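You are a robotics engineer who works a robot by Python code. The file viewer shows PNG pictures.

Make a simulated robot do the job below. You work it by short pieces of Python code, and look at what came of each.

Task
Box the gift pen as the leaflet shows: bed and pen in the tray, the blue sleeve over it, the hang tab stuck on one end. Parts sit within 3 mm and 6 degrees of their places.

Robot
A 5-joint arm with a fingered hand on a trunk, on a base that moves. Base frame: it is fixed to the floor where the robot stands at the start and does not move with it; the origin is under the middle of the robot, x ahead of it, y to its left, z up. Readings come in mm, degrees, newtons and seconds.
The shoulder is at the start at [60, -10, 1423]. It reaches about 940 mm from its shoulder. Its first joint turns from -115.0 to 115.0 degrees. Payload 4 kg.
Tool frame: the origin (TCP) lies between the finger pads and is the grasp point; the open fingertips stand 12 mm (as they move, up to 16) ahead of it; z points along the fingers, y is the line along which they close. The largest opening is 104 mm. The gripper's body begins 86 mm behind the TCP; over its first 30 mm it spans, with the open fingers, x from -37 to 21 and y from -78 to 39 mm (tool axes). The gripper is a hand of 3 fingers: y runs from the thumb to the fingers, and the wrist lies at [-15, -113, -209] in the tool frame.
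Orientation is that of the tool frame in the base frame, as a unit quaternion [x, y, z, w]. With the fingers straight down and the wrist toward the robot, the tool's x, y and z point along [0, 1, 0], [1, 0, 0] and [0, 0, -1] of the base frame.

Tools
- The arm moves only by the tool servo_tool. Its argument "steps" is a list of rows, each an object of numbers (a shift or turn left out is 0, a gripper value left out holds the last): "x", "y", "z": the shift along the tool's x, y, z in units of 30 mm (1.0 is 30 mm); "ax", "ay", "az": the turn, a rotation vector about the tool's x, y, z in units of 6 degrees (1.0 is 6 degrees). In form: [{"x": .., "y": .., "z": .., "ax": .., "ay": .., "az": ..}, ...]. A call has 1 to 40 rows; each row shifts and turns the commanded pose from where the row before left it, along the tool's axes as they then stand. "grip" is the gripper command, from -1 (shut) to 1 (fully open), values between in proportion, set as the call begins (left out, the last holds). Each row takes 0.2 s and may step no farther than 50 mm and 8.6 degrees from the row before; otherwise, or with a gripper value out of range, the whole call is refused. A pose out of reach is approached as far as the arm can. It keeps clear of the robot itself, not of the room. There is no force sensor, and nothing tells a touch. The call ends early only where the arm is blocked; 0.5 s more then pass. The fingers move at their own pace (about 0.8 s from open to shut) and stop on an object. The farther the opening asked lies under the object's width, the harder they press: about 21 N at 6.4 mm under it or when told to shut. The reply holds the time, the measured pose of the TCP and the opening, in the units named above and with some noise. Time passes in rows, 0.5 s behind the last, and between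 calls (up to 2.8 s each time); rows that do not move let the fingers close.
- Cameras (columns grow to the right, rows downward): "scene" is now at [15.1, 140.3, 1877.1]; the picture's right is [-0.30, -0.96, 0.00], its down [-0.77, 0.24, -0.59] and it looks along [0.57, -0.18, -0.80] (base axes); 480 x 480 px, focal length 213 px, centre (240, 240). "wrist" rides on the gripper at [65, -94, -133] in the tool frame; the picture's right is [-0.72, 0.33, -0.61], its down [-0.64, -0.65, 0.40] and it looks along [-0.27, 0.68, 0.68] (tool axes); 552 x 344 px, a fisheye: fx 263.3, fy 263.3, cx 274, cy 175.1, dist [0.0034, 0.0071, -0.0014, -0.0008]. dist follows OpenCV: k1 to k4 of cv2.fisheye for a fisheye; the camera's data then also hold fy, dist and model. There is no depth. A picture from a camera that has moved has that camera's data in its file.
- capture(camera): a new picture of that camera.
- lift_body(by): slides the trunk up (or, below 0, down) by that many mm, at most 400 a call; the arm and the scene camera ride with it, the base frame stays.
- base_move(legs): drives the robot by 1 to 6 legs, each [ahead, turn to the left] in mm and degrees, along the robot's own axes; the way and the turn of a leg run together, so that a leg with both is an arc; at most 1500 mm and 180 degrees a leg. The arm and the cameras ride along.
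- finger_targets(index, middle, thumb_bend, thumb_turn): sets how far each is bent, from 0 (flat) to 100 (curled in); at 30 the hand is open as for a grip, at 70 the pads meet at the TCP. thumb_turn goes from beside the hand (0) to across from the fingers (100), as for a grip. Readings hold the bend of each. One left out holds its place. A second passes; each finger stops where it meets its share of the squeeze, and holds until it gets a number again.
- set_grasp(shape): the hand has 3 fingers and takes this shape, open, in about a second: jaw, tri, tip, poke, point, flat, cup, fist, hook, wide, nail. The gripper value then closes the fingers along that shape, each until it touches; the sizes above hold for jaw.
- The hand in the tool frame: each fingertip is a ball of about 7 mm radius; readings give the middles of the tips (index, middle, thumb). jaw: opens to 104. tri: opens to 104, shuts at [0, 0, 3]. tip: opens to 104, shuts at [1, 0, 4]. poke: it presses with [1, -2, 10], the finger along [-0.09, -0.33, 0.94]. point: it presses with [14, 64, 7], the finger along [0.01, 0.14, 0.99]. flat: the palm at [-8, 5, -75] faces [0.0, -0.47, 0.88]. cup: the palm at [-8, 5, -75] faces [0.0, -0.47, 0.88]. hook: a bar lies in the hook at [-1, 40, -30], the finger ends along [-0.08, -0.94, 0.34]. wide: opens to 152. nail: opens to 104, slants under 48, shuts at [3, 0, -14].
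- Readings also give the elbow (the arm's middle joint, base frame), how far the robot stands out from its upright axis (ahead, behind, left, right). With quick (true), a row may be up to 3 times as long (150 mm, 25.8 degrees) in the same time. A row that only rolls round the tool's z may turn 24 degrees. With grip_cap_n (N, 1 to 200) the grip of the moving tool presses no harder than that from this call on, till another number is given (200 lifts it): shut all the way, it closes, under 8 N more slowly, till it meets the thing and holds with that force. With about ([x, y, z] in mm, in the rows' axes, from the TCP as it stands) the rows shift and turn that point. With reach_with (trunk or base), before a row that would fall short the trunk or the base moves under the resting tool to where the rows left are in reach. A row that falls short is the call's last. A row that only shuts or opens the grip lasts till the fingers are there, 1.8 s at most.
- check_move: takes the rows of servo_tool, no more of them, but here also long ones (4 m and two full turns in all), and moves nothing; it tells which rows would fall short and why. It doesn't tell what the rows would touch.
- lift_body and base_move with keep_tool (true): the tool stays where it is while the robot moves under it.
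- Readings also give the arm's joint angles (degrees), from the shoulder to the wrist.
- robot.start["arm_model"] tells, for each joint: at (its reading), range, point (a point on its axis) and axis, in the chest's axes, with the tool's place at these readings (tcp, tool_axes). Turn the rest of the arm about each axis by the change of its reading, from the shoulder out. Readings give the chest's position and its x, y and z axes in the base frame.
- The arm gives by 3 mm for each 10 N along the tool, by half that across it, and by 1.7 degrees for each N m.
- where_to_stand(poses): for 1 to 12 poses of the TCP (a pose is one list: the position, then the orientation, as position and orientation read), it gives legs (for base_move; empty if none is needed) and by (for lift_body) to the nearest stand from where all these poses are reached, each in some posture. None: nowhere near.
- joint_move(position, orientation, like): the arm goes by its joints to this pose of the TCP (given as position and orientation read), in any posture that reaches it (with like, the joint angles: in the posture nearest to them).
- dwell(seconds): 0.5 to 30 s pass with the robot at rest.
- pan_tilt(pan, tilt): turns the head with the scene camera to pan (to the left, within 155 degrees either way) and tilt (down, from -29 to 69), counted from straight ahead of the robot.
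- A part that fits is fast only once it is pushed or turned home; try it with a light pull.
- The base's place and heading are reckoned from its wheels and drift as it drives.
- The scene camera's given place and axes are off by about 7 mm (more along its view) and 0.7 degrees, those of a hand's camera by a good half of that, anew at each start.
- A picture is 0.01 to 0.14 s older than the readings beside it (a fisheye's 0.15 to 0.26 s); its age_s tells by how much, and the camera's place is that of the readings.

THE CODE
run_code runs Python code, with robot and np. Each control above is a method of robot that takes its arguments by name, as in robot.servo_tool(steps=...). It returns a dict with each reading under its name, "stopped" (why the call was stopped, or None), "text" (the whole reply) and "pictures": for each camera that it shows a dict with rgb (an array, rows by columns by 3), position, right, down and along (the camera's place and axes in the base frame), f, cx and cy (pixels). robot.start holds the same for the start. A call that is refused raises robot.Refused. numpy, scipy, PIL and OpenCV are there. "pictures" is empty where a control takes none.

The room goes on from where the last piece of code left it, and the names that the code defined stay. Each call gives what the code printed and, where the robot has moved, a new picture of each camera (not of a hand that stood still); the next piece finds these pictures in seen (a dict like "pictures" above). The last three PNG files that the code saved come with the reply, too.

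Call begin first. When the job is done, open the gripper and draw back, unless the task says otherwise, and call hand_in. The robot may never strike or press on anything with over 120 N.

Request:
begin()

```text
The code runs in /workdir/runs/start0.
t: 0.0
position: [348.0, 27.5, 753.3]
orientation: [0.615, 0.626, 0.379, 0.293]
finger_gap: 103.6
shape: jaw
bend: [30.0, 30.0, 30.0, 97.0]
fingertips: [[5.6, 58.0, 3.2], [-10.5, 58.7, 3.7], [0.6, -58.8, 1.5]]
joint angles: [-3.8, 148.4, 0.0, 52.6, 0.0, -115.1, 5.6]
elbow: [205.7, -0.8, 1115.1]
trunk travel left (down, up): [-936.0, 54.0]
robot x, y, heading: [-1.0, -7.2, 0.0]
stands out: [396.0, 286.0, 326.0, 326.0]
chest position: [-0.2, -8.9, 1423.3]
chest axes: [[1.0, -0.0007, 0.0], [0.0007, 1.0, -0.0001], [0.0, 0.0001, 1.0]]
head pan, tilt: [-17.1, 53.6]
at 0 s; pictures: scene, wrist
```

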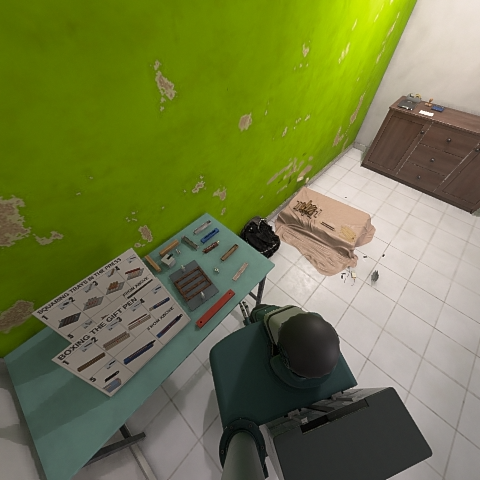

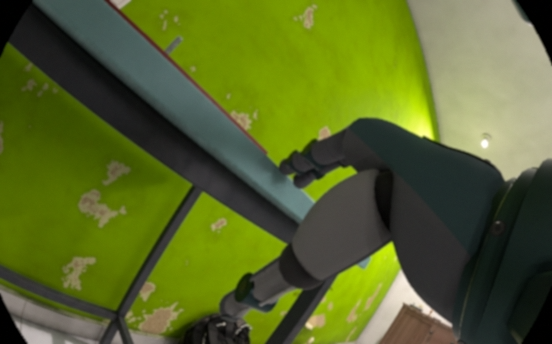

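```python
import json, os
from PIL import Image
s=robot.start
for k,v in s.items():
    if k!='pictures': print(k, v)
for c,p in s['pictures'].items():
    print(c,{k:v for k,v in p.items() if k!='rgb'})
im=Image.fromarray(s['pictures']['scene']['rgb'])
im.crop((20,200,290,420)).resize((1350,1100),Image.LANCZOS).save('a.png')
print([m for m in dir(robot) if not m.startswith('_')])
```

```text
stopped None
text t: 0.0
position: [348.0, 27.5, 753.3]
orientation: [0.615, 0.626, 0.379, 0.293]
finger_gap: 103.6
shape: jaw
bend: [30.0, 30.0, 30.0, 97.0]
fingertips: [[5.6, 58.0, 3.2], [-10.5, 58.7, 3.7], [0.6, -58.8, 1.5]]
joint angles: [-3.8, 148.4, 0.0, 52.6, 0.0, -115.1, 5.6]
elbow: [205.7, -0.8, 1115.1]
trunk travel left (down, up): [-936.0, 54.0]
robot x, y, heading: [-1.0, -7.2, 0.0]
stands out: [396.0, 286.0, 326.0, 326.0]
chest position: [-0.2, -8.9, 1423.3]
chest axes: [[1.0, -0.0007, 0.0], [0.0007, 1.0, -0.0001], [0.0, 0.0001, 1.0]]
head pan, tilt: [-17.1, 53.6]
t 0.0
position [348.0, 27.5, 753.3]
orientation [0.615, 0.626, 0.379, 0.293]
finger_gap 103.6
shape jaw
bend [30.0, 30.0, 30.0, 97.0]
fingertips [[5.6, 58.0, 3.2], [-10.5, 58.7, 3.7], [0.6, -58.8, 1.5]]
joint angles [-3.8, 148.4, 0.0, 52.6, 0.0, -115.1, 5.6]
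elbow [205.7, -0.8, 1115.1]
trunk travel left (down, up) [-936.0, 54.0]
robot x, y, heading [-1.0, -7.2, 0.0]
stands out [396.0, 286.0, 326.0, 326.0]
chest position [-0.2, -8.9, 1423.3]
chest axes [[1.0, -0.0007, 0.0], [0.0007, 1.0, -0.0001], [0.0, 0.0001, 1.0]]
head pan, tilt [-17.1, 53.6]
arm_model {'at': [-3.78, 148.37, 0.0, 52.6, 0.0, -115.07, 5.64], 'range': [[-112.0, 112.0], [-18.0, 155.0], [0.0, 0.0], [2.0, 147.0], [0.0, 0.0], [-115.0, 115.0], [-172.0, 172.0]], 'point': [[60.0, -0.1, -99.9], [60.0, -0.1, 0.1], [113.3, 3.4, -86.6], [205.8, 9.5, -308.5], [200.1, 9.2, -427.8], [114.0, 3.5, -653.0], [183.7, 8.1, -648.0]], 'axis': [[0.0, 0.0001, -1.0], [-0.066, 0.9978, 0.0001], [0.0, 0.0, 0.0], [-0.066, 0.9978, 0.0001], [0.0, 0.0, 0.0], [-0.066, 0.9978, 0.0001], [0.9953, 0.0658, 0.0716]], 'slides': [False, False, False, False, False, False, False], 'tcp': [349.5, 37.6, -669.7], 'tool_axes': [[-0.0726, 0.9925, 0.0981], [0.5474, -0.0425, 0.8358], [0.8337, 0.1144, -0.5402]]}
scene {'position': array([  15.1,  140.3, 1877.1]), 'right': array([-2.951e-01, -9.555e-01,  1.000e-04]), 'down': array([-0.7688,  0.2374, -0.5937]), 'along': array([ 0.5673, -0.1753, -0.8047]), 'f': 213.3, 'cx': 240.0, 'cy': 240.0, 'age_s': 0.045}
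wrist {'position': array([181.3,  83.4, 751.8]), 'right': array([-0.281 , -0.7976,  0.5337]), 'down': array([ 0.0254, -0.5621, -0.8267]), 'along': array([ 0.9594, -0.2187,  0.1782]), 'f': 263.3, 'cx': 274.0, 'cy': 175.1, 'fy': 263.3, 'dist': array([ 0.0034,  0.0071, -0.0014, -0.0008]), 'model': 'fisheye', 'age_s': 0.197}
['Refused', 'start']
at 0 s; pictures: a.png
```

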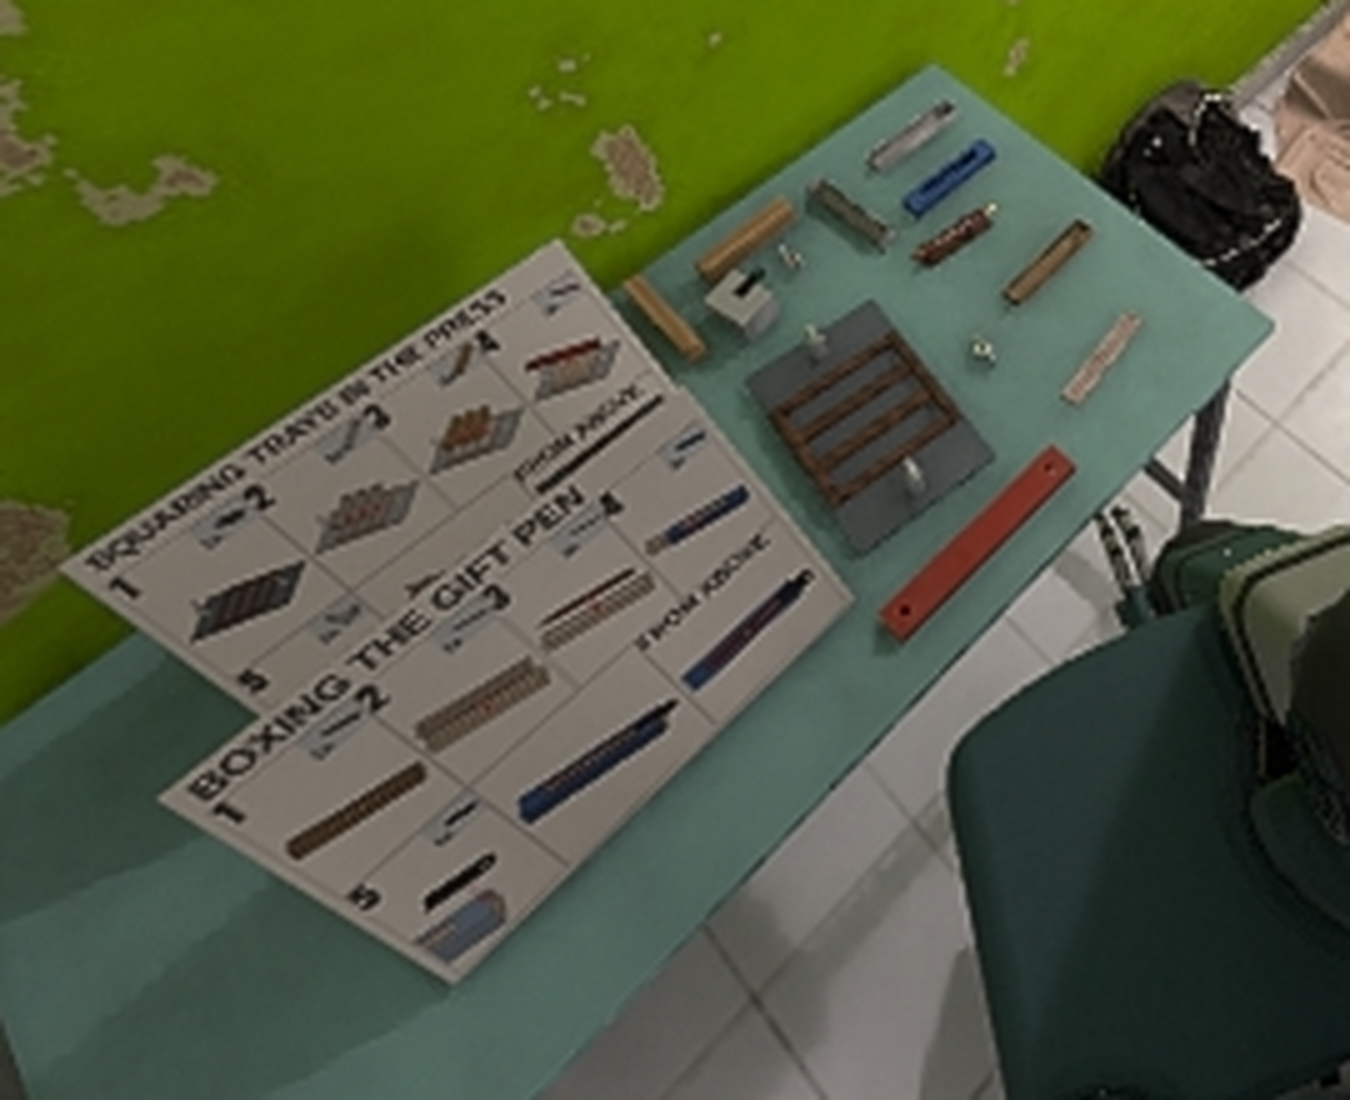

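```python
import cv2
from scipy.spatial.transform import Rotation as Rot
np.set_printoptions(precision=2,suppress=True,linewidth=150)
def ray(p,u,v):
    if p.get('model')=='fisheye':
        K=np.array([[p['f'],0,p['cx']],[0,p['fy'],p['cy']],[0,0,1.]])
        x=(u-p['cx'])/p['f']; y=(v-p['cy'])/p['fy']
        td=np.hypot(x,y); th=td; k=p['dist']
        for i in range(20):
            th=td/(1+k[0]*th**2+k[1]*th**4+k[2]*th**6+k[3]*th**8)
        d=np.array([np.sin(th)*x/max(td,1e-9),np.sin(th)*y/max(td,1e-9),np.cos(th)])
    else:
        d=np.array([(u-p['cx'])/p['f'],(v-p['cy'])/p['f'],1.])
    d=d[0]*np.array(p['right'])+d[1]*np.array(p['down'])+d[2]*np.array(p['along'])
    return d/np.linalg.norm(d)
def onz(p,u,v,z):
    d=ray(p,u,v); o=np.array(p['position']); return o+d*(z-o[2])/d[2]
def proj(p,P):
    P=np.asarray(P,float); q=P-np.array(p['position'])
    x=q@np.array(p['right']); y=q@np.array(p['down']); z=q@np.array(p['along'])
    if p.get('model')=='fisheye':
        r=np.hypot(x,y); th=np.arctan2(r,z); k=p['dist']
        td=th*(1+k[0]*th**2+k[1]*th**4+k[2]*th**6+k[3]*th**8)
        return np.stack([p['cx']+p['f']*td*x/np.maximum(r,1e-9),p['cy']+p['fy']*td*y/np.maximum(r,1e-9)],-1)
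    return np.stack([p['cx']+p['f']*x/z,p['cy']+p['f']*y/z],-1)
def tri(obs):
    A=np.zeros((3,3));b=np.zeros(3)
    for p,u,v in obs:
        d=ray(p,u,v);M=np.eye(3)-np.outer(d,d);A+=M;b+=M@np.array(p['position'])
    X=np.linalg.solve(A,b)
    return X,[proj(p,X)-[u,v] for p,u,v in obs]
def crop(p,box,k,name):
    im=Image.fromarray(p['rgb']).crop(box); im.resize((im.width*k,im.height*k),Image.BICUBIC).save(name)
S0=s['pictures']['scene'];W0=s['pictures']['wrist']
for z in (750,800,850,900):
    print(z,[onz(S0,u,v,z) for u,v in [(275,265),(206,213),(126,419),(20,345)]])
r=robot.pan_tilt(pan=20,tilt=58)
print(r['text'])
S1=r['pictures'].get('scene'); print(r['pictures'].keys())
```

```text
750 [array([ 567.87, -251.95,  750.  ]), array([1114.53,   58.35,  750.  ]), array([ 84.17, 602.74, 750.  ]), array([ 521.82, 1092.76,  750.  ])]
800 [array([ 543.34, -234.55,  800.  ]), array([1065.76,   61.99,  800.  ]), array([ 81.1 , 582.22, 800.  ]), array([ 499.34, 1050.51,  800.  ])]
850 [array([ 518.82, -217.15,  850.  ]), array([1016.99,   65.62,  850.  ]), array([ 78.04, 561.71, 850.  ]), array([ 476.86, 1008.26,  850.  ])]
900 [array([ 494.3 , -199.75,  900.  ]), array([968.22,  69.26, 900.  ]), array([ 74.98, 541.19, 900.  ]), array([454.38, 966.  , 900.  ])]
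t: 1.4
position: [348.0, 27.5, 753.3]
orientation: [0.615, 0.626, 0.379, 0.293]
finger_gap: 103.6
shape: jaw
bend: [30.0, 30.0, 30.0, 97.0]
fingertips: [[5.6, 58.0, 3.2], [-10.5, 58.7, 3.7], [0.6, -58.8, 1.5]]
joint angles: [-3.8, 148.4, 0.0, 52.6, 0.0, -115.1, 5.6]
elbow: [205.7, -0.8, 1115.1]
trunk travel left (down, up): [-936.0, 54.0]
robot x, y, heading: [-1.0, -7.2, 0.0]
stands out: [396.0, 286.0, 326.0, 326.0]
chest position: [-0.2, -8.9, 1423.3]
chest axes: [[1.0, -0.0007, 0.0], [0.0007, 1.0, -0.0001], [0.0, 0.0001, 1.0]]
head pan, tilt: [19.9, 57.9]
dict_keys([])
at 1 s; pictures: scene, wrist
```

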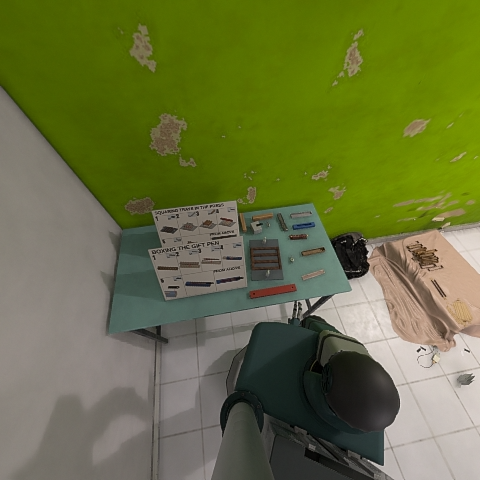

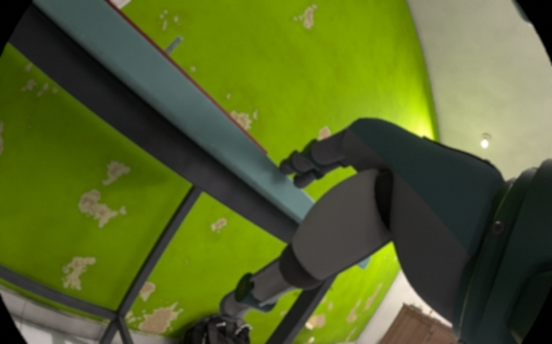

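```python
S1=seen['scene']
print({k:v for k,v in S1.items() if k!='rgb'})
crop(S1,(100,190,370,340),5,'a.png')
ims=[]
for pan in (90,150,-150,-90):
    robot.pan_tilt(pan=pan,tilt=60)
    c=robot.capture(camera='scene')
    ims.append(c['pictures']['scene']['rgb'])
    print(pan,c['pictures']['scene']['position'])
Image.fromarray(np.vstack([np.hstack(ims[:2]),np.hstack(ims[2:])])).save('b.png')
robot.pan_tilt(pan=20,tilt=58)
```

```text
{'position': array([   9.1,  188.3, 1871.4]), 'right': array([ 0.34, -0.94,  0.  ]), 'down': array([-0.8 , -0.29, -0.53]), 'along': array([ 0.5 ,  0.18, -0.85]), 'f': 213.3, 'cx': 240.0, 'cy': 240.0, 'age_s': 0.048}
90 [ -59.7  234.2 1868.8]
150 [-121.1  198.8 1868.8]
-150 [-121.2  128.1 1868.8]
-90 [ -60.    92.6 1868.8]
at 13 s; pictures: scene, wrist, a.png, b.png
```

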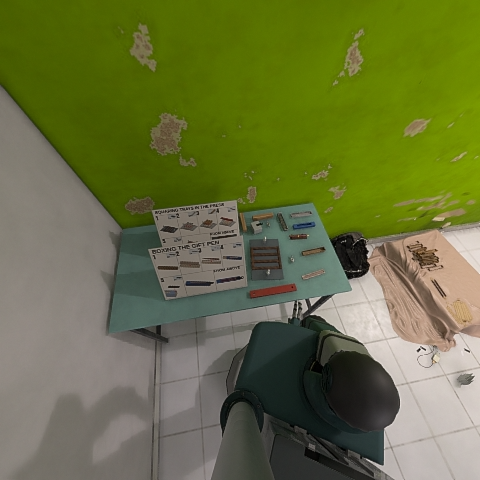

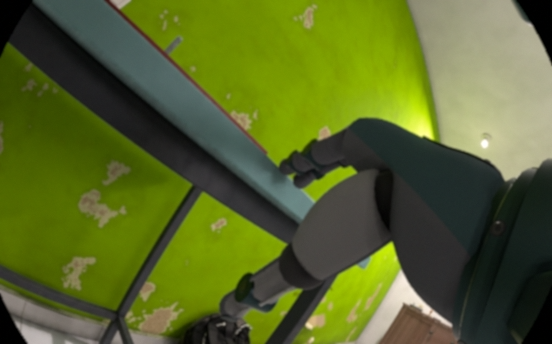

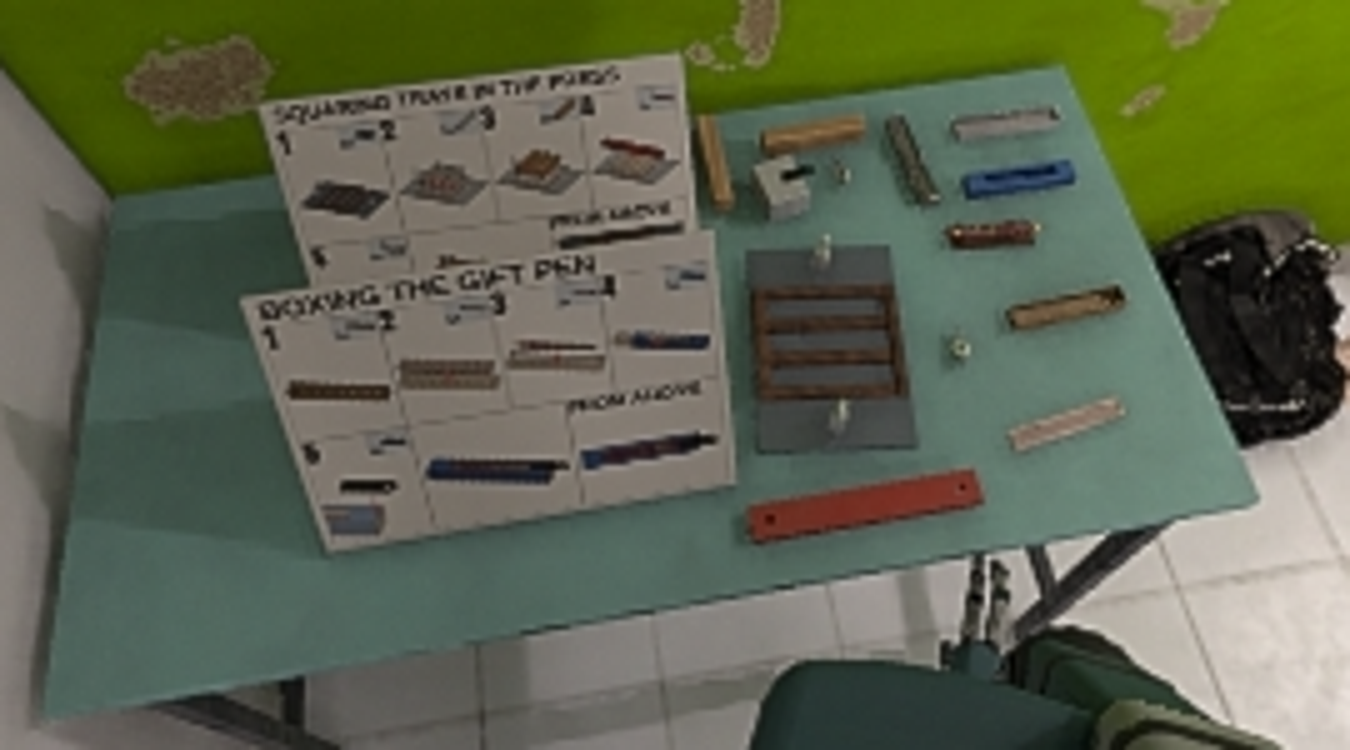

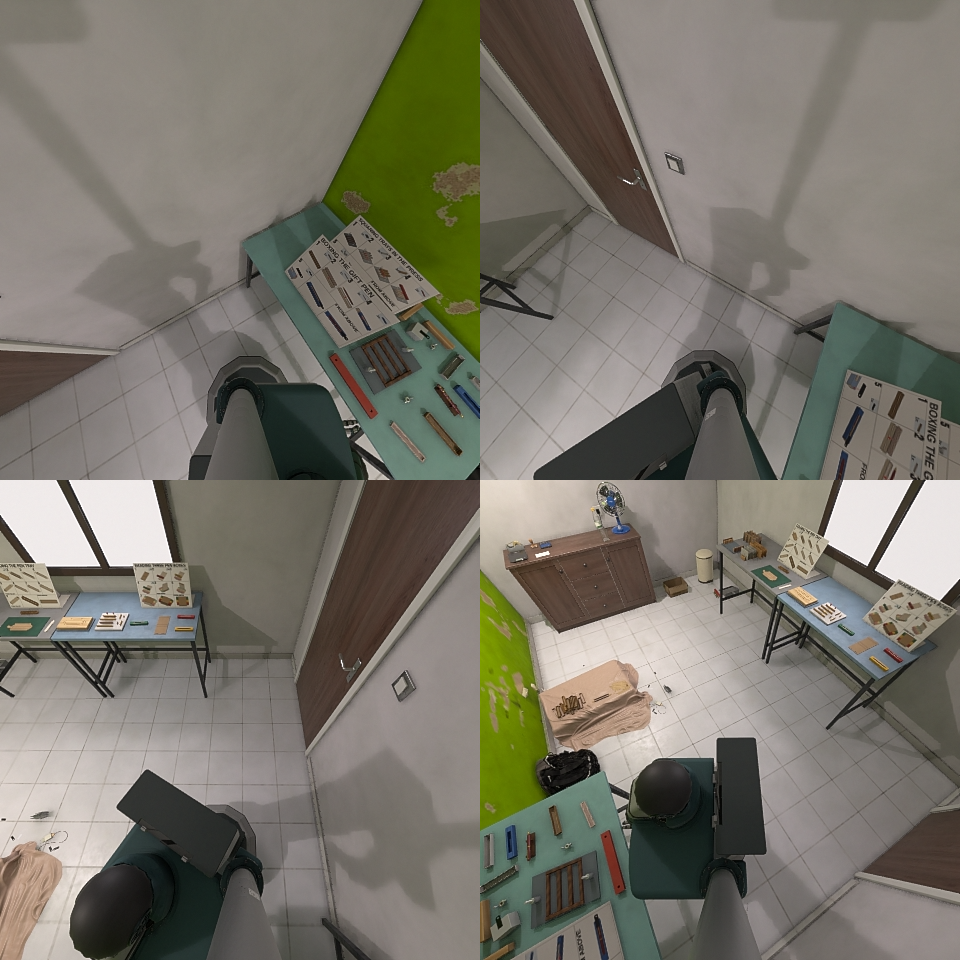

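```python
AM=s['arm_model']
def fk(q,chest=None):
    # returns pos, R in chest frame
    T=np.eye(4)
    for i in range(7):
        ax=np.array(AM['axis'][i])
        if np.linalg.norm(ax)<0.5: continue
        ax=ax/np.linalg.norm(ax)
        R=Rot.from_rotvec(ax*np.radians(q[i]-AM['at'][i])).as_matrix()
        p=np.array(AM['point'][i]); M=np.eye(4); M[:3,:3]=R; M[:3,3]=p-R@p
        T=T@M
    M=np.eye(4); M[:3,:3]=np.array(AM['tool_axes']).T; M[:3,3]=AM['tcp']
    return T@M
last=s
def upd(r):
    global last
    if 'position' in r: last=r
    return r
def pose(r=None):
    r=r or last
    return np.array(r['position'],float),Rot.from_quat(r['orientation']).as_matrix()
def show(r=None):
    r=r or last
    P,R=pose(r)
    print('t',r['t'],'stop',r['stopped'],'P',P,'x',R[:,0].round(3).tolist(),'y',R[:,1].round(3).tolist(),'z',R[:,2].round(3).tolist(),'gap',r.get('finger_gap'),'q',r['joint angles'],'base',r['robot x, y, heading'],'chest z',r['chest position'][2])
r=upd(robot.base_move(legs=[[-280,0]])); show()
S2=robot.capture(camera='scene')['pictures']['scene']
print(fk([0,60,0,60,0,10,0]))
print(fk([0,0,0,0,0,0,0]))
```

```text
t 15.5 stop None P [ 72.8  27.6 753.9] x [-0.07, 0.993, 0.099] y [0.548, -0.045, 0.836] z [0.834, 0.112, -0.54] gap 103.6 q [-3.8, 148.4, 0.0, 52.6, 0.0, -115.1, 5.6] base [-276.6, -7.2, -0.0] chest z 1421.6
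[[  -0.      0.97    0.23  856.1 ]
 [   1.      0.      0.     15.03]
 [   0.      0.23   -0.97 -185.91]
 [   0.      0.      0.      1.  ]]
[[ -0.    -0.8    0.6   95.32]
 [  1.    -0.    -0.    14.86]
 [  0.     0.6    0.8  929.53]
 [  0.     0.     0.     1.  ]]
at 15 s; pictures: scene, wrist
```

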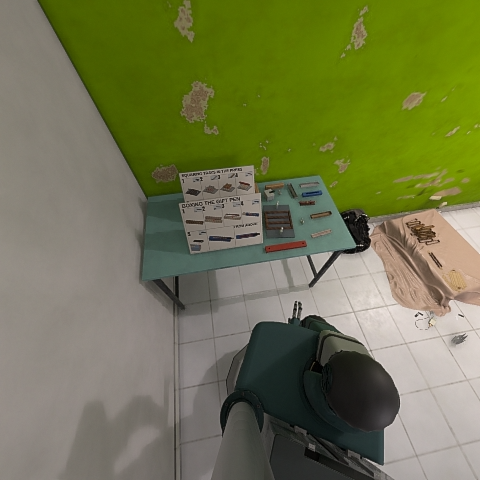

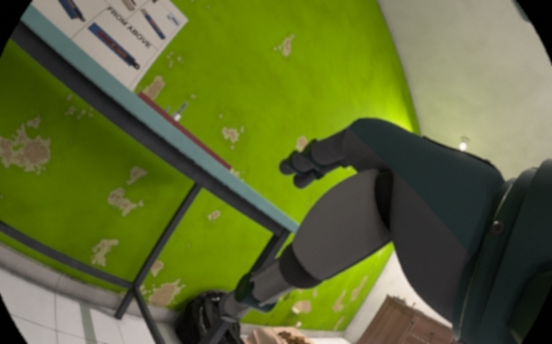

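```python
crop(S2,(130,160,370,290),5,'a.png')
def s1(x,y): return (S1,100+x/5-0.5,190+y/5-0.5)
W2=seen['wrist']
crop(W2,(0,0,552,344),2,'b.png')
print(S2['position'],W2['position'])
```

```text
[-265.7  189.1 1871.3] [-94.6  81.7 751.7]
at 15 s; pictures: a.png, b.png
```

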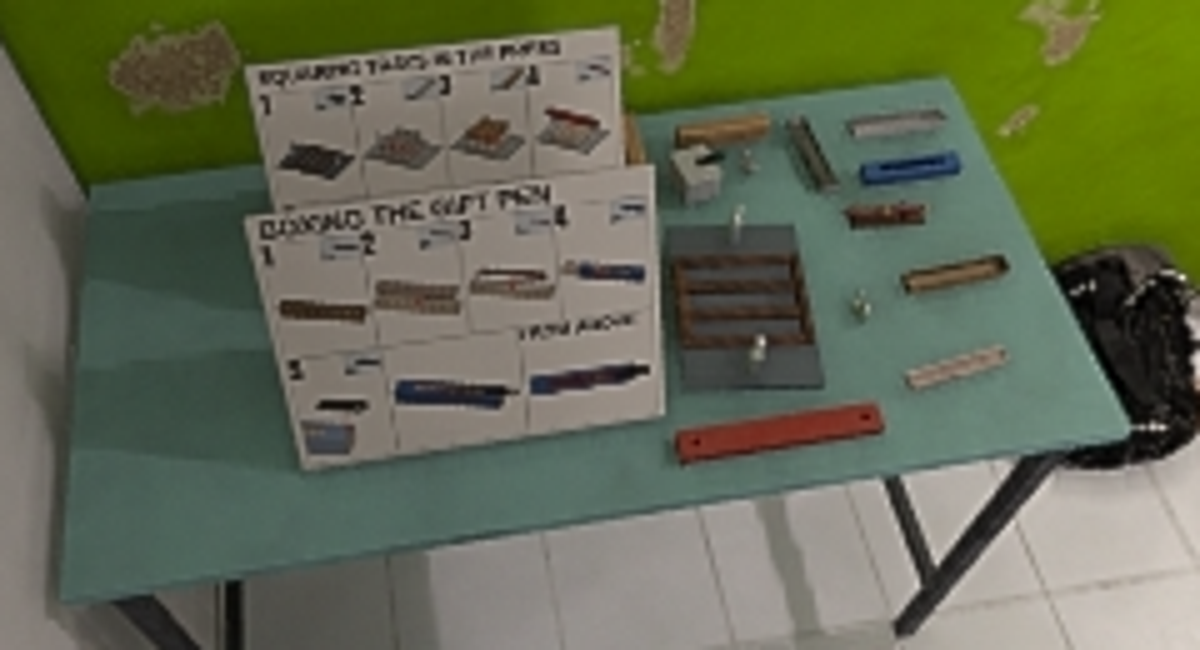

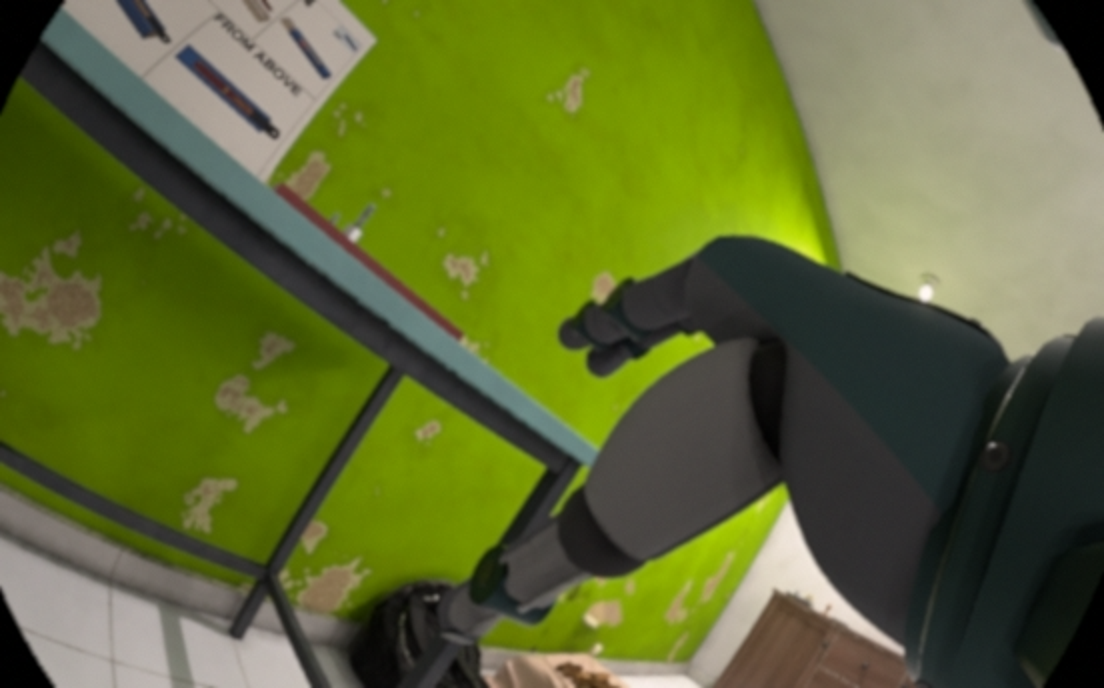

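```python
def s2(x,y): return (S2,130+x/5-0.5,160+y/5-0.5)
def w2(x,y): return (W2,x/2-0.5,y/2-0.5)
pts={'FR':[s1(1257,498),s2(1131,431)],'BR':[s1(1061,67),s2(944,77)],'FL':[s1(45,718),s2(60,598)],'BL':[s1(115,200),s2(92,187)],
'leafTR':[s1(714,230),s2(653,165),w2(377,39)],'leafBR':[s1(735,484),s2(665,414),w2(265,180)],'leafTL':[s1(240,297),s2(245,218)],'leafBL':[s1(329,552),s2(303,469)],
'leaf2TR':[s1(682,55),s2(616,27)],'leaf2TL':[s1(260,106),s2(246,67)],'redR':[s1(984,499),s2(886,427),w2(463,333)],'redL':[s1(751,539),s2(680,458),w2(281,184)]}
for k,v in pts.items():
    X,e=tri(v); print(k,X,np.array(e).ravel())
for z in (770,):
    for k,(x,y) in {'tray':(1065,305),'bed':(1067,423),'pen':(992,233),'blue':(1018,180),'grey':(1004,122),'olive':(912,160),'tabblock':(783,180)}.items():
        print(k,onz(*s1(x,y),z))
```

```text
FR [ 557.56 -232.94  792.6 ] [ 0.74  0.13 -0.66 -0.08]
BR [1051.02   67.52  825.89] [ 0.21  0.03 -0.2  -0.04]
FL [-46.98 810.3  818.79] [-0.58 -0.23  0.47  0.22]
BL [ 452.46 1085.28  837.02] [ 0.03  0.01 -0.04 -0.04]
leafTR [ 509.31  356.72 1069.6 ] [ 0.17 -0.25 -0.12  0.21  0.01 -0.14]
leafBR [379.26 284.23 818.48] [ 0.36 -0.21 -0.44  0.2   0.44 -0.01]
leafTL [ 300.24  712.83 1078.11] [ 0.17  0.09 -0.15 -0.11]
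leafBL [174.53 641.07 821.82] [-0.2  -0.1   0.17  0.07]
leaf2TR [ 677.57  450.86 1090.09] [-0.07 -0.05  0.05  0.02]
leaf2TL [ 481.91  804.52 1090.24] [-0.16 -0.12  0.13  0.09]
redR [449.85  40.96 817.16] [ 0.21 -0.08 -0.48 -0.02  0.73  0.31]
redL [331.11 250.8  816.63] [ 0.36 -0.17 -0.21  0.14 -0.21 -0.38]
tray [734.98  -5.76 770.  ]
bed [585.78 -33.19 770.  ]
pen [806.29  96.12 770.  ]
blue [897.23  81.38 770.  ]
grey [984.78 116.82 770.  ]
olive [882.47 215.98 770.  ]
tabblock [795.76 362.82 770.  ]
at 15 s; pictures: none, as the robot has not moved
```

```python
R0=np.array([[0,1,0],[1,0,0],[0,0,-1.]]).T
A_T=np.array(AM['tool_axes'])@np.array(AM['axis'][6]); A_T/=np.linalg.norm(A_T)
W_T=np.array(AM['tool_axes'])@(np.array(AM['point'][5])-np.array(AM['tcp']))
print(A_T,W_T)
def Rz(d): return Rot.from_euler('z',d,degrees=True).as_matrix()
def Ry(d): return Rot.from_euler('y',d,degrees=True).as_matrix()
def Rx(d): return Rot.from_euler('x',d,degrees=True).as_matrix()
def shoulder(r=None):
    r=r or last
    return np.array(r['chest position'])+np.array(r['chest axes']).T@np.array([60.,0,0])
def feas(P,pitch=0,roll=0,sh=None):
    # pitch>0: fingers swing back toward the robot
    sh=shoulder() if sh is None else sh
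    Rl=Ry(pitch)@R0@Rot.from_rotvec(A_T*np.radians(roll)).as_matrix()
    az=np.degrees(np.arctan2(P[1]-sh[1],P[0]-sh[0]))
    for i in range(30):
        R=Rz(az)@Rl; w=np.asarray(P)+R@W_T
        az=np.degrees(np.arctan2(w[1]-sh[1],w[0]-sh[0]))
    return Rz(az)@Rl
def quat(R): return Rot.from_matrix(R).as_quat().tolist()
P=np.array([200.,10,1100]); R=feas(P)
r=upd(robot.joint_move(position=P.tolist(),orientation=quat(R))); print(r['text'])
```

```text
[0.  0.6 0.8] [ -15.11 -113.51 -209.26]
t: 19.4
position: [200.0, 9.3, 1099.5]
orientation: [0.703, 0.711, 0.0, 0.0]
finger_gap: 103.8
shape: jaw
bend: [30.0, 30.0, 30.0, 97.0]
fingertips: [[5.6, 58.0, 3.2], [-10.5, 58.7, 3.7], [0.6, -58.8, 1.5]]
joint angles: [-0.8, 39.6, 0.0, 136.9, 0.0, -33.4, -0.1]
elbow: [27.8, -5.7, 1662.3]
trunk travel left (down, up): [-936.0, 54.0]
robot x, y, heading: [-276.5, -7.2, -0.0]
stands out: [554.0, 286.0, 326.0, 326.0]
chest position: [-277.5, -9.3, 1422.9]
chest axes: [[1.0, -0.0053, 0.0001], [0.0053, 1.0, 0.0], [-0.0001, 0.0, 1.0]]
head pan, tilt: [19.9, 58.0]
at 19 s; pictures: scene, wrist
```

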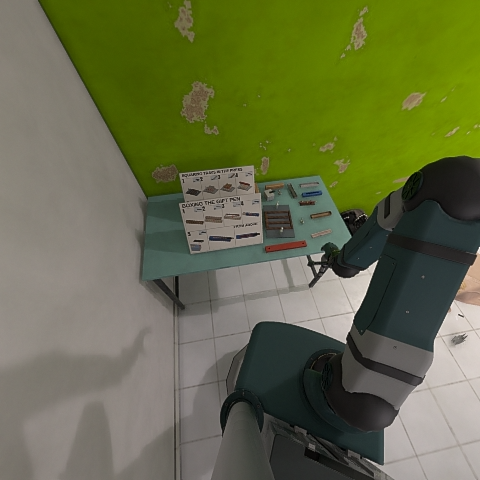

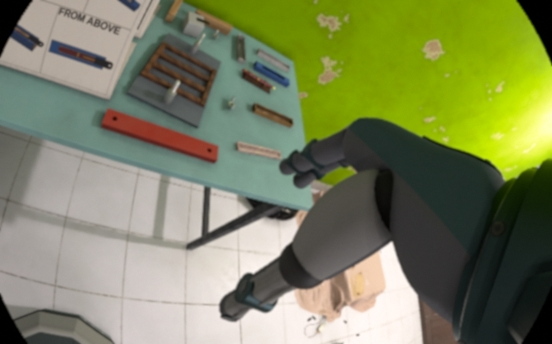

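```python
from scipy.optimize import least_squares
def toolcam(p,r):
    P,R=pose(r)
    return R.T@(np.array(p['position'])-P), R.T@np.array([p['right'],p['down'],p['along']]).T
C_T,CR_T=toolcam(W0,s); print(C_T,CR_T.T)
def camat(P,R):
    p=dict(W0); p['position']=P+R@C_T; M=R@CR_T; p['right'],p['down'],p['along']=M.T; return p
def pr_of(P,R,sh=None):
    sh=shoulder() if sh is None else sh
    w=P+R@W_T; az=np.degrees(np.arctan2(w[1]-sh[1],w[0]-sh[0]))
    Rl=Rz(-az)@R; a=Rl@A_T; a0=R0@A_T
    pitch=np.degrees(np.arctan2(a0[0],-a0[2])-np.arctan2(a[0],-a[2]))
    M=(Ry(pitch)@R0).T@Rl
    roll=np.degrees(Rot.from_matrix(M).as_rotvec()@A_T)
    return pitch,roll
def rows_from(poses):
    rows=[]
    for (P0,Ra),(P1,Rb) in zip(poses[:-1],poses[1:]):
        d=Ra.T@(P1-P0)/30; a=np.degrees(Rot.from_matrix(Ra.T@Rb).as_rotvec())/6
        rows.append(dict(x=float(d[0]),y=float(d[1]),z=float(d[2]),ax=float(a[0]),ay=float(a[1]),az=float(a[2])))
    return rows
def plan(P1,pitch=None,roll=None,step=35,astep=6):
    P0,Ra=pose(); p0,r0=pr_of(P0,Ra); P1=np.asarray(P1,float)
    pitch=p0 if pitch is None else pitch; roll=r0 if roll is None else roll
    n=max(1,int(np.ceil(np.linalg.norm(P1-P0)/step)))
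    while True:
        ps=[(P0,Ra)]
        for i in range(1,n+1):
            t=i/n; P=P0+(P1-P0)*t
            ps.append((P,feas(P,p0+(pitch-p0)*t,r0+(roll-r0)*t)))
        rows=rows_from(ps)
        if max(np.linalg.norm([w['ax'],w['ay'],w['az']])*6 for w in rows)<=astep or n>200: break
        n+=1
    return rows
def go(P1,pitch=None,roll=None,step=35,astep=6,quiet=False,**kw):
    rows=plan(P1,pitch,roll,step,astep)
    for i in range(0,len(rows),40):
        r=upd(robot.servo_tool(steps=rows[i:i+40],**kw))
        if r['stopped']: print('STOPPED',r['stopped']); break
    if not quiet: show()
    return r
def viewpose(C,T,px=(190,140),guess=(0,0)):
    C=np.asarray(C,float);T=np.asarray(T,float)
    def f(x):
        R=feas(x[:3],x[3],x[4]); p=camat(x[:3],R)
        return np.r_[p['position']-C,(proj(p,T)-px)]
    d=(T-C)/np.linalg.norm(T-C)
    o=least_squares(f,np.r_[C+170*d,guess]); x=o.x
    return x[:3],x[3],x[4],o.cost
U=np.array([np.cos(np.radians(30)),np.sin(np.radians(30)),0]);V=np.array([-U[1],U[0],0]);Z=np.array([0,0,1.])
Lc=np.array([340,498,947.]); Ln=-0.866*U+0.5*Z
P,pi,ro,c=viewpose(Lc+270*Ln,Lc,(200,130)); print(P,pi,ro,c,'dist',(P-Lc)@Ln)
R=feas(P,pi,ro); print(R, proj(camat(P,R),[[509,357,1070],[379,284,818],[300,713,1078],[174,641,821]]))
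print(robot.check_move(steps=plan(P,pi,ro))['text'])
```

```text
[  67.24  -95.09 -131.73] [[-0.72  0.33 -0.61]
 [-0.64 -0.65  0.4 ]
 [-0.27  0.68  0.68]]
[242.2  406.35 940.14] -17.616556824969113 58.53454260444502 133.76228931716045 dist 109.59935139878388
[[ 0.06  1.    0.05]
 [ 0.72 -0.08  0.69]
 [ 0.7  -0.01 -0.72]] [[359.47 -12.36]
 [393.8  211.29]
 [ 25.46  51.3 ]
 [ 87.24 282.33]]
every row is in reach
fingertips at the last pose, as now bent (base frame): [[301.0, 409.0, 942.0], [301.0, 397.0, 930.0], [184.0, 413.0, 940.0]]
at 19 s; pictures: scene, wrist
```

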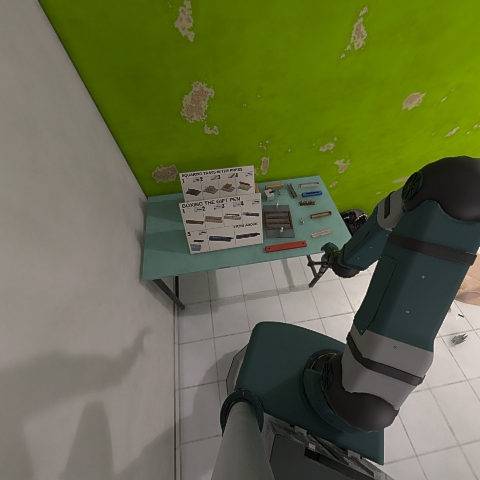

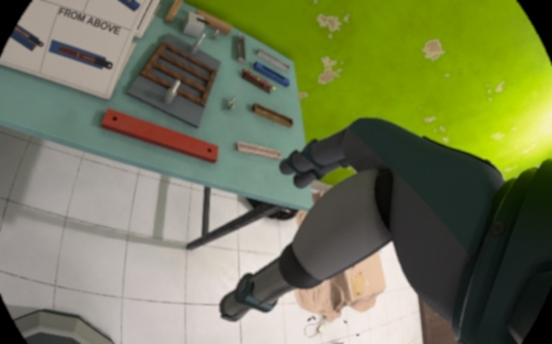

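```python
go(P,pi,ro)
def cap(c='wrist'):
    r=robot.capture(camera=c); upd(r); return r['pictures'][c]
def rect(p,O,ex,ey,w,h,k,name=None,grid=0):
    # plane picture: O top-left, ex to the right, ey downward
    a,b=np.meshgrid((np.arange(int(w*k))+.5)/k,(np.arange(int(h*k))+.5)/k)
    Pp=np.asarray(O,float)+a[...,None]*ex+b[...,None]*ey
    uv=proj(p,Pp).astype(np.float32)
    im=cv2.remap(p['rgb'],uv[...,0],uv[...,1],cv2.INTER_CUBIC)
    if name: Image.fromarray(im).save(name)
    return im
L1=cap()
Ld=-(0.5*U+0.866*Z)
LO=np.array([300,713,1078.])+10*V-10*Ld
rect(L1,LO,-V,Ld,440,320,3,'a.png');
```

```text
t 22.6 stop None P [242.7 407.1 940.5] x [0.059, 0.715, 0.696] y [0.997, -0.075, -0.007] z [0.047, 0.695, -0.718] gap 103.8 q [-38.9, 83.2, 0.0, 88.3, 0.0, -46.3, 58.5] base [-276.5, -7.2, -0.0] chest z 1422.9
at 23 s; pictures: scene, wrist, a.png
```

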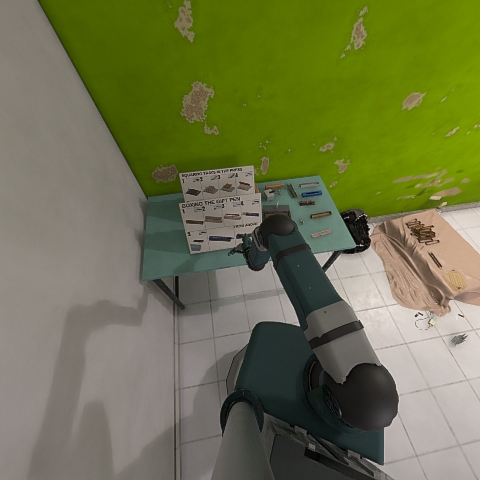

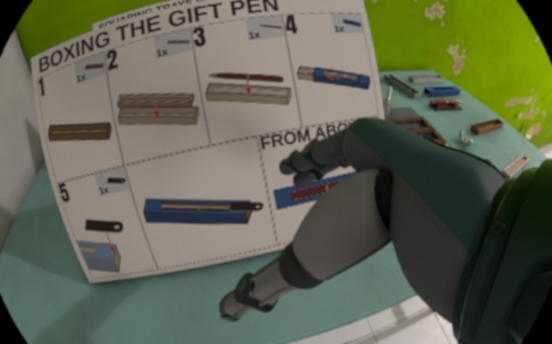

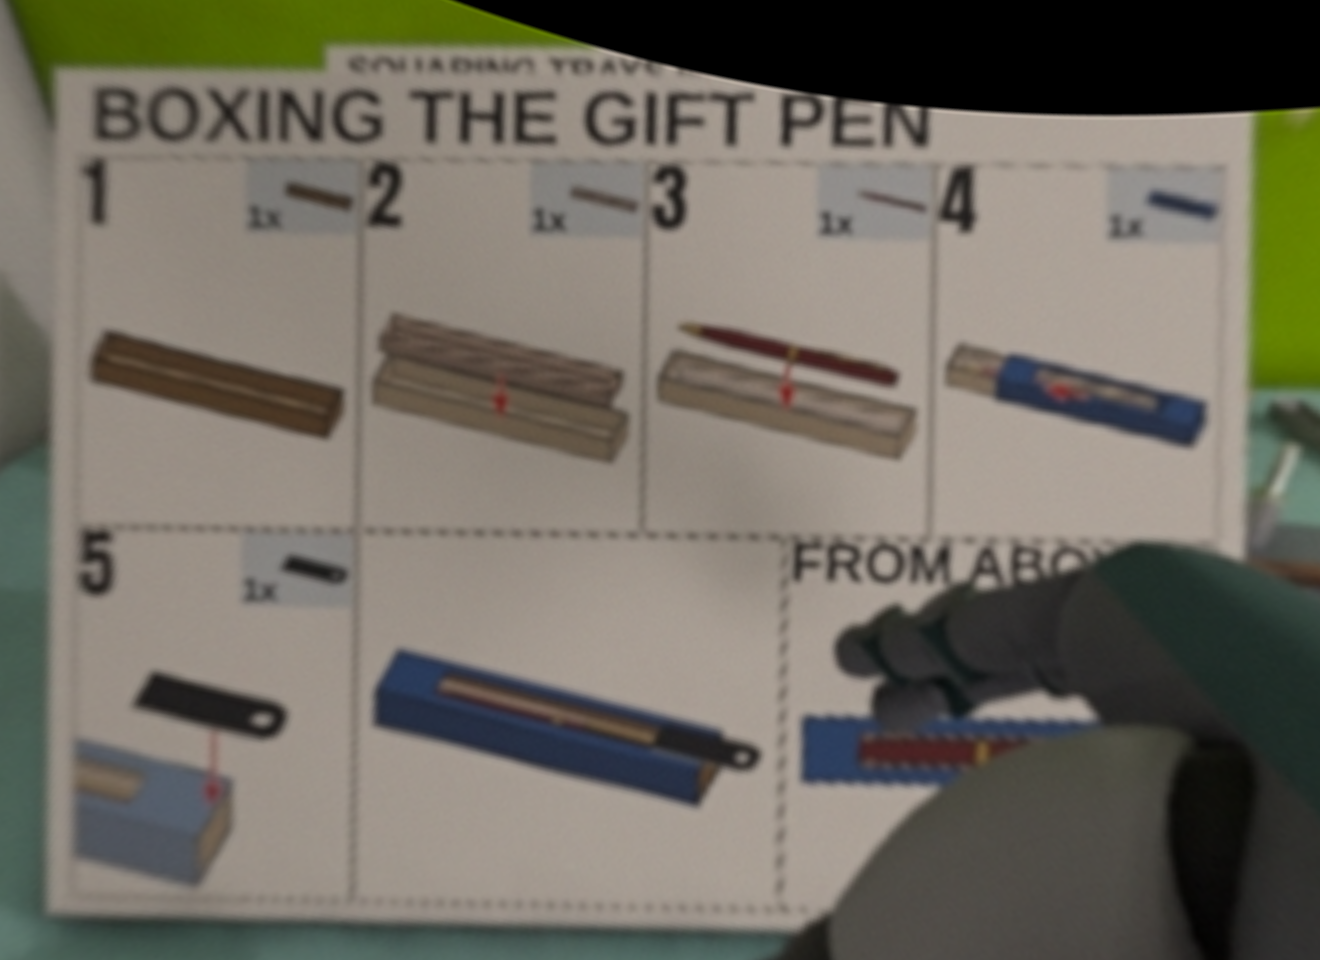

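```python
def leafdist(P,R):
    tips=[P+R@np.array(t) for t in last['fingertips']]
    return [round(float((t-Lc)@Ln)) for t in tips], [round(t[2]) for t in tips]
T=Lc-135*V+45*Ld
P,pi,ro,c=viewpose(T+225*Ln+20*V-20*Ld,T,(185,150),(pi,ro)); print(P,pi,ro,c,leafdist(P,feas(P,pi,ro)))
```

```text
[347.67 281.04 915.55] -17.24990265105319 27.14819499459804 46.14283664409198 ([32, 34, 109], [928, 922, 901])
at 23 s; pictures: none, as the robot has not moved
```

```python
P,pi,ro,c=viewpose(T+245*Ln+10*V-20*Ld,T,(185,150),(pi,ro)); print(P,pi,ro,c,leafdist(P,feas(P,pi,ro)))
go(P,pi,ro)
Ls=[cap() for i in range(4)]
ims=[rect(p,LO-200*V+40*Ld,-V,Ld,230,280,5).astype(float) for p in Ls]
Image.fromarray(np.clip(np.mean(ims,0)*1.3,0,255).astype(np.uint8)).save('a.png')
```

```text
[334.97 270.08 926.4 ] -17.51568594436837 26.854104512993956 0.02958679009155044 ([52, 54, 128], [939, 933, 912])
t 24.0 stop None P [335.8 270.1 927.6] x [-0.124, 0.921, 0.369] y [0.972, 0.038, 0.232] z [0.2, 0.388, -0.9] gap 103.8 q [-24.4, 83.2, 0.0, 86.6, 0.0, -44.3, 26.9] base [-276.5, -7.2, -0.0] chest z 1422.4
at 24 s; pictures: scene, wrist, a.png
```

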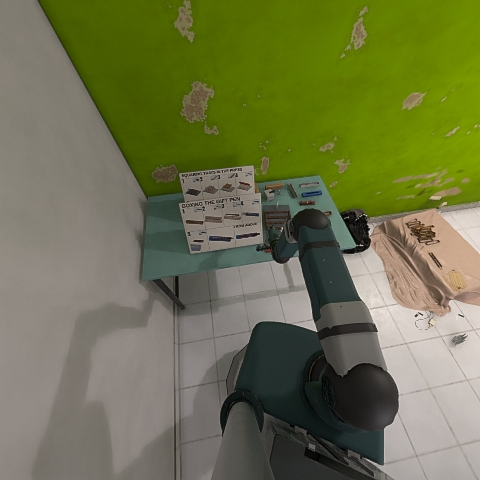

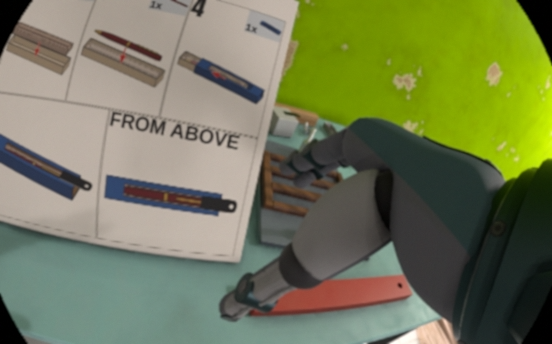

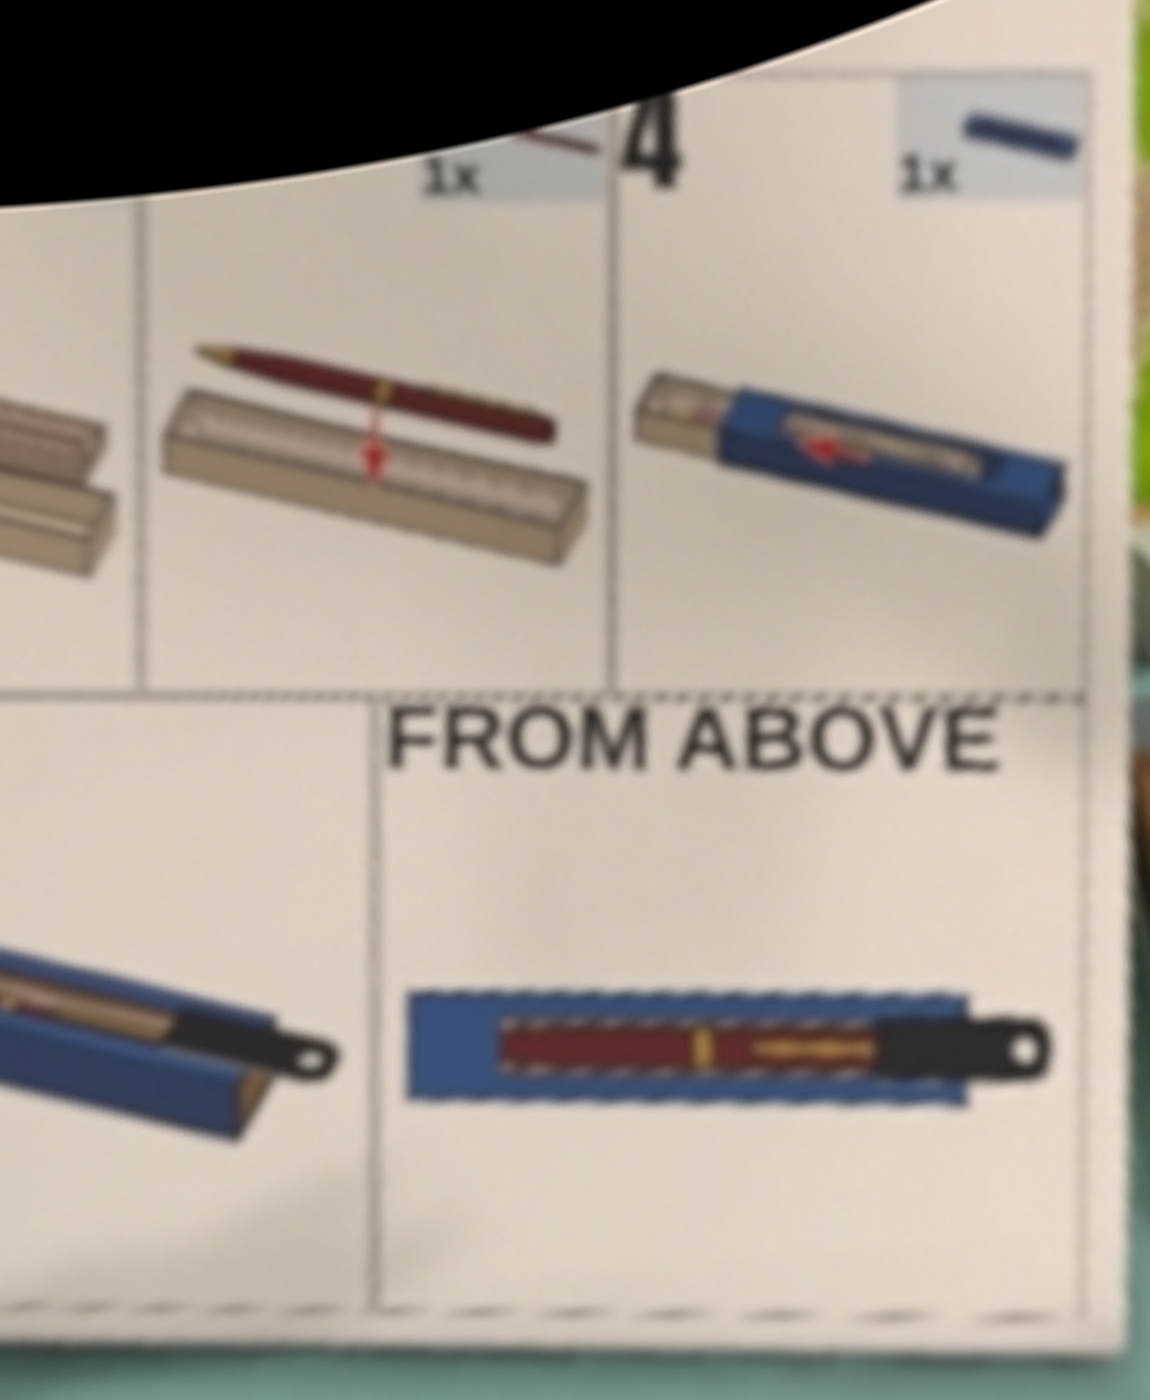

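```python
go([280,200,1000],0,0)
go([200,0,1120],0,0)
b=np.array(last['robot x, y, heading']); tgt=-20*U-270*V
d=tgt[:2]-b[:2]; a=np.degrees(np.arctan2(d[1],d[0])); print(d,a)
r=upd(robot.base_move(legs=[[0,a-b[2]],[float(np.linalg.norm(d)),0],[0,30-a]])); show()
robot.pan_tilt(pan=-10,tilt=58);
```

```text
t 25.8 stop None P [ 278.5  198.6 1000.9] x [-0.361, 0.932, -0.005] y [0.932, 0.361, -0.004] z [-0.002, -0.006, -1.0] gap 103.8 q [-21.4, 62.0, 0.0, 106.5, 0.0, -25.2, -0.1] base [-276.5, -7.2, -0.0] chest z 1422.7
t 28.3 stop None P [ 201.5    0.9 1118. ] x [0.016, 1.0, 0.001] y [1.0, -0.016, -0.007] z [-0.007, 0.001, -1.0] gap 103.8 q [0.4, 36.0, 0.0, 137.7, 0.0, -30.4, 0.2] base [-276.5, -7.2, -0.0] chest z 1422.7
[ 394.18 -236.63] -30.97649086974682
t 35.2 stop None P [ 532.4    9.1 1117.7] x [-0.486, 0.874, 0.002] y [0.874, 0.486, -0.001] z [-0.002, 0.001, -1.0] gap 103.8 q [0.5, 36.0, 0.0, 137.8, 0.0, -30.7, 0.1] base [124.1, -237.6, 29.4] chest z 1422.5
at 37 s; pictures: scene, wrist
```

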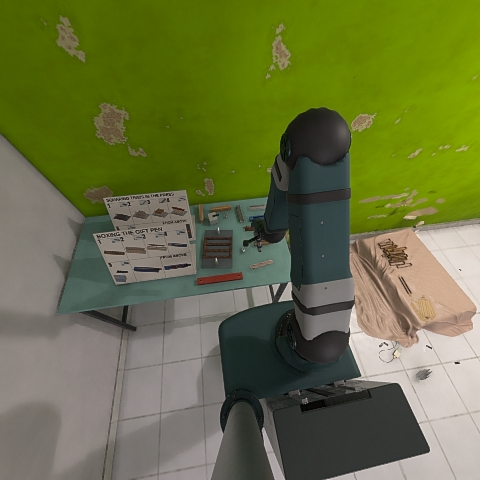

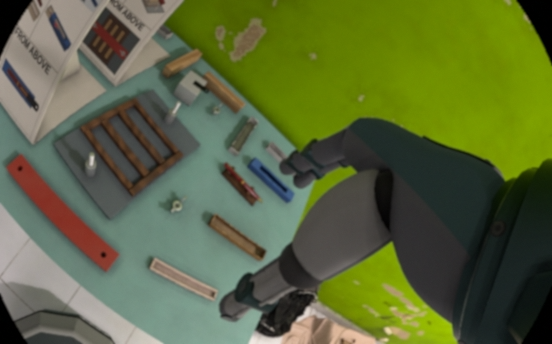

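```python
def TT(u,v,z=0): return u*U+v*V+z*Z
def uvz(P): P=np.asarray(P); return np.array([P@U,P@V,P[2]])
def top(p,u0,u1,v0,v1,z,k,name=None,grid=20,gain=1.25):
    ps=p if isinstance(p,list) else [p]
    im=np.mean([rect(q,TT(u1,v1,z),-V,-U,v1-v0,u1-u0,k).astype(float) for q in ps],0)
    im=np.ascontiguousarray(np.clip(im*gain,0,255).astype(np.uint8))
    if grid:
        for u in range(int(np.ceil(u0/grid))*grid,int(u1)+1,grid):
            y=int((u1-u)*k); cv2.line(im,(0,y),(8,y),(255,255,0),1); cv2.putText(im,str(u),(10,y+4),0,0.4,(255,255,0),1)
            for v in range(int(np.ceil(v0/grid))*grid,int(v1)+1,grid):
                x=int((v1-v)*k); cv2.circle(im,(x,y),1,(255,255,0),-1)
        for v in range(int(np.ceil(v0/grid))*grid,int(v1)+1,grid):
            x=int((v1-v)*k); cv2.line(im,(x,0),(x,8),(255,255,0),1); cv2.putText(im,str(v),(x-16,20),0,0.4,(255,255,0),1)
    if name: Image.fromarray(im).save(name)
    return im
O1=seen['wrist']
go(TT(560,-270,1080),0,0)
r=upd(robot.lift_body(by=-220,keep_tool=True)); show()
O2=cap()
top(O2,360,960,-500,100,815,2,'a.png',grid=50);
```

```text
t 37.7 stop None P [ 620.6   45.5 1078.5] x [-0.467, 0.884, -0.002] y [0.884, 0.467, 0.001] z [0.002, -0.001, -1.0] gap 103.8 q [1.5, 47.8, 0.0, 117.9, 0.0, -22.8, 0.1] base [124.1, -237.6, 29.4] chest z 1423.6
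t 41.5 stop None P [ 622.2   46.6 1081.2] x [-0.467, 0.884, -0.002] y [0.884, 0.467, 0.001] z [0.002, -0.001, -1.0] gap 103.8 q [1.5, 15.8, 0.0, 120.5, 0.0, 6.7, 0.1] base [124.1, -237.6, 29.4] chest z 1203.8
at 41 s; pictures: scene, wrist, a.png
```

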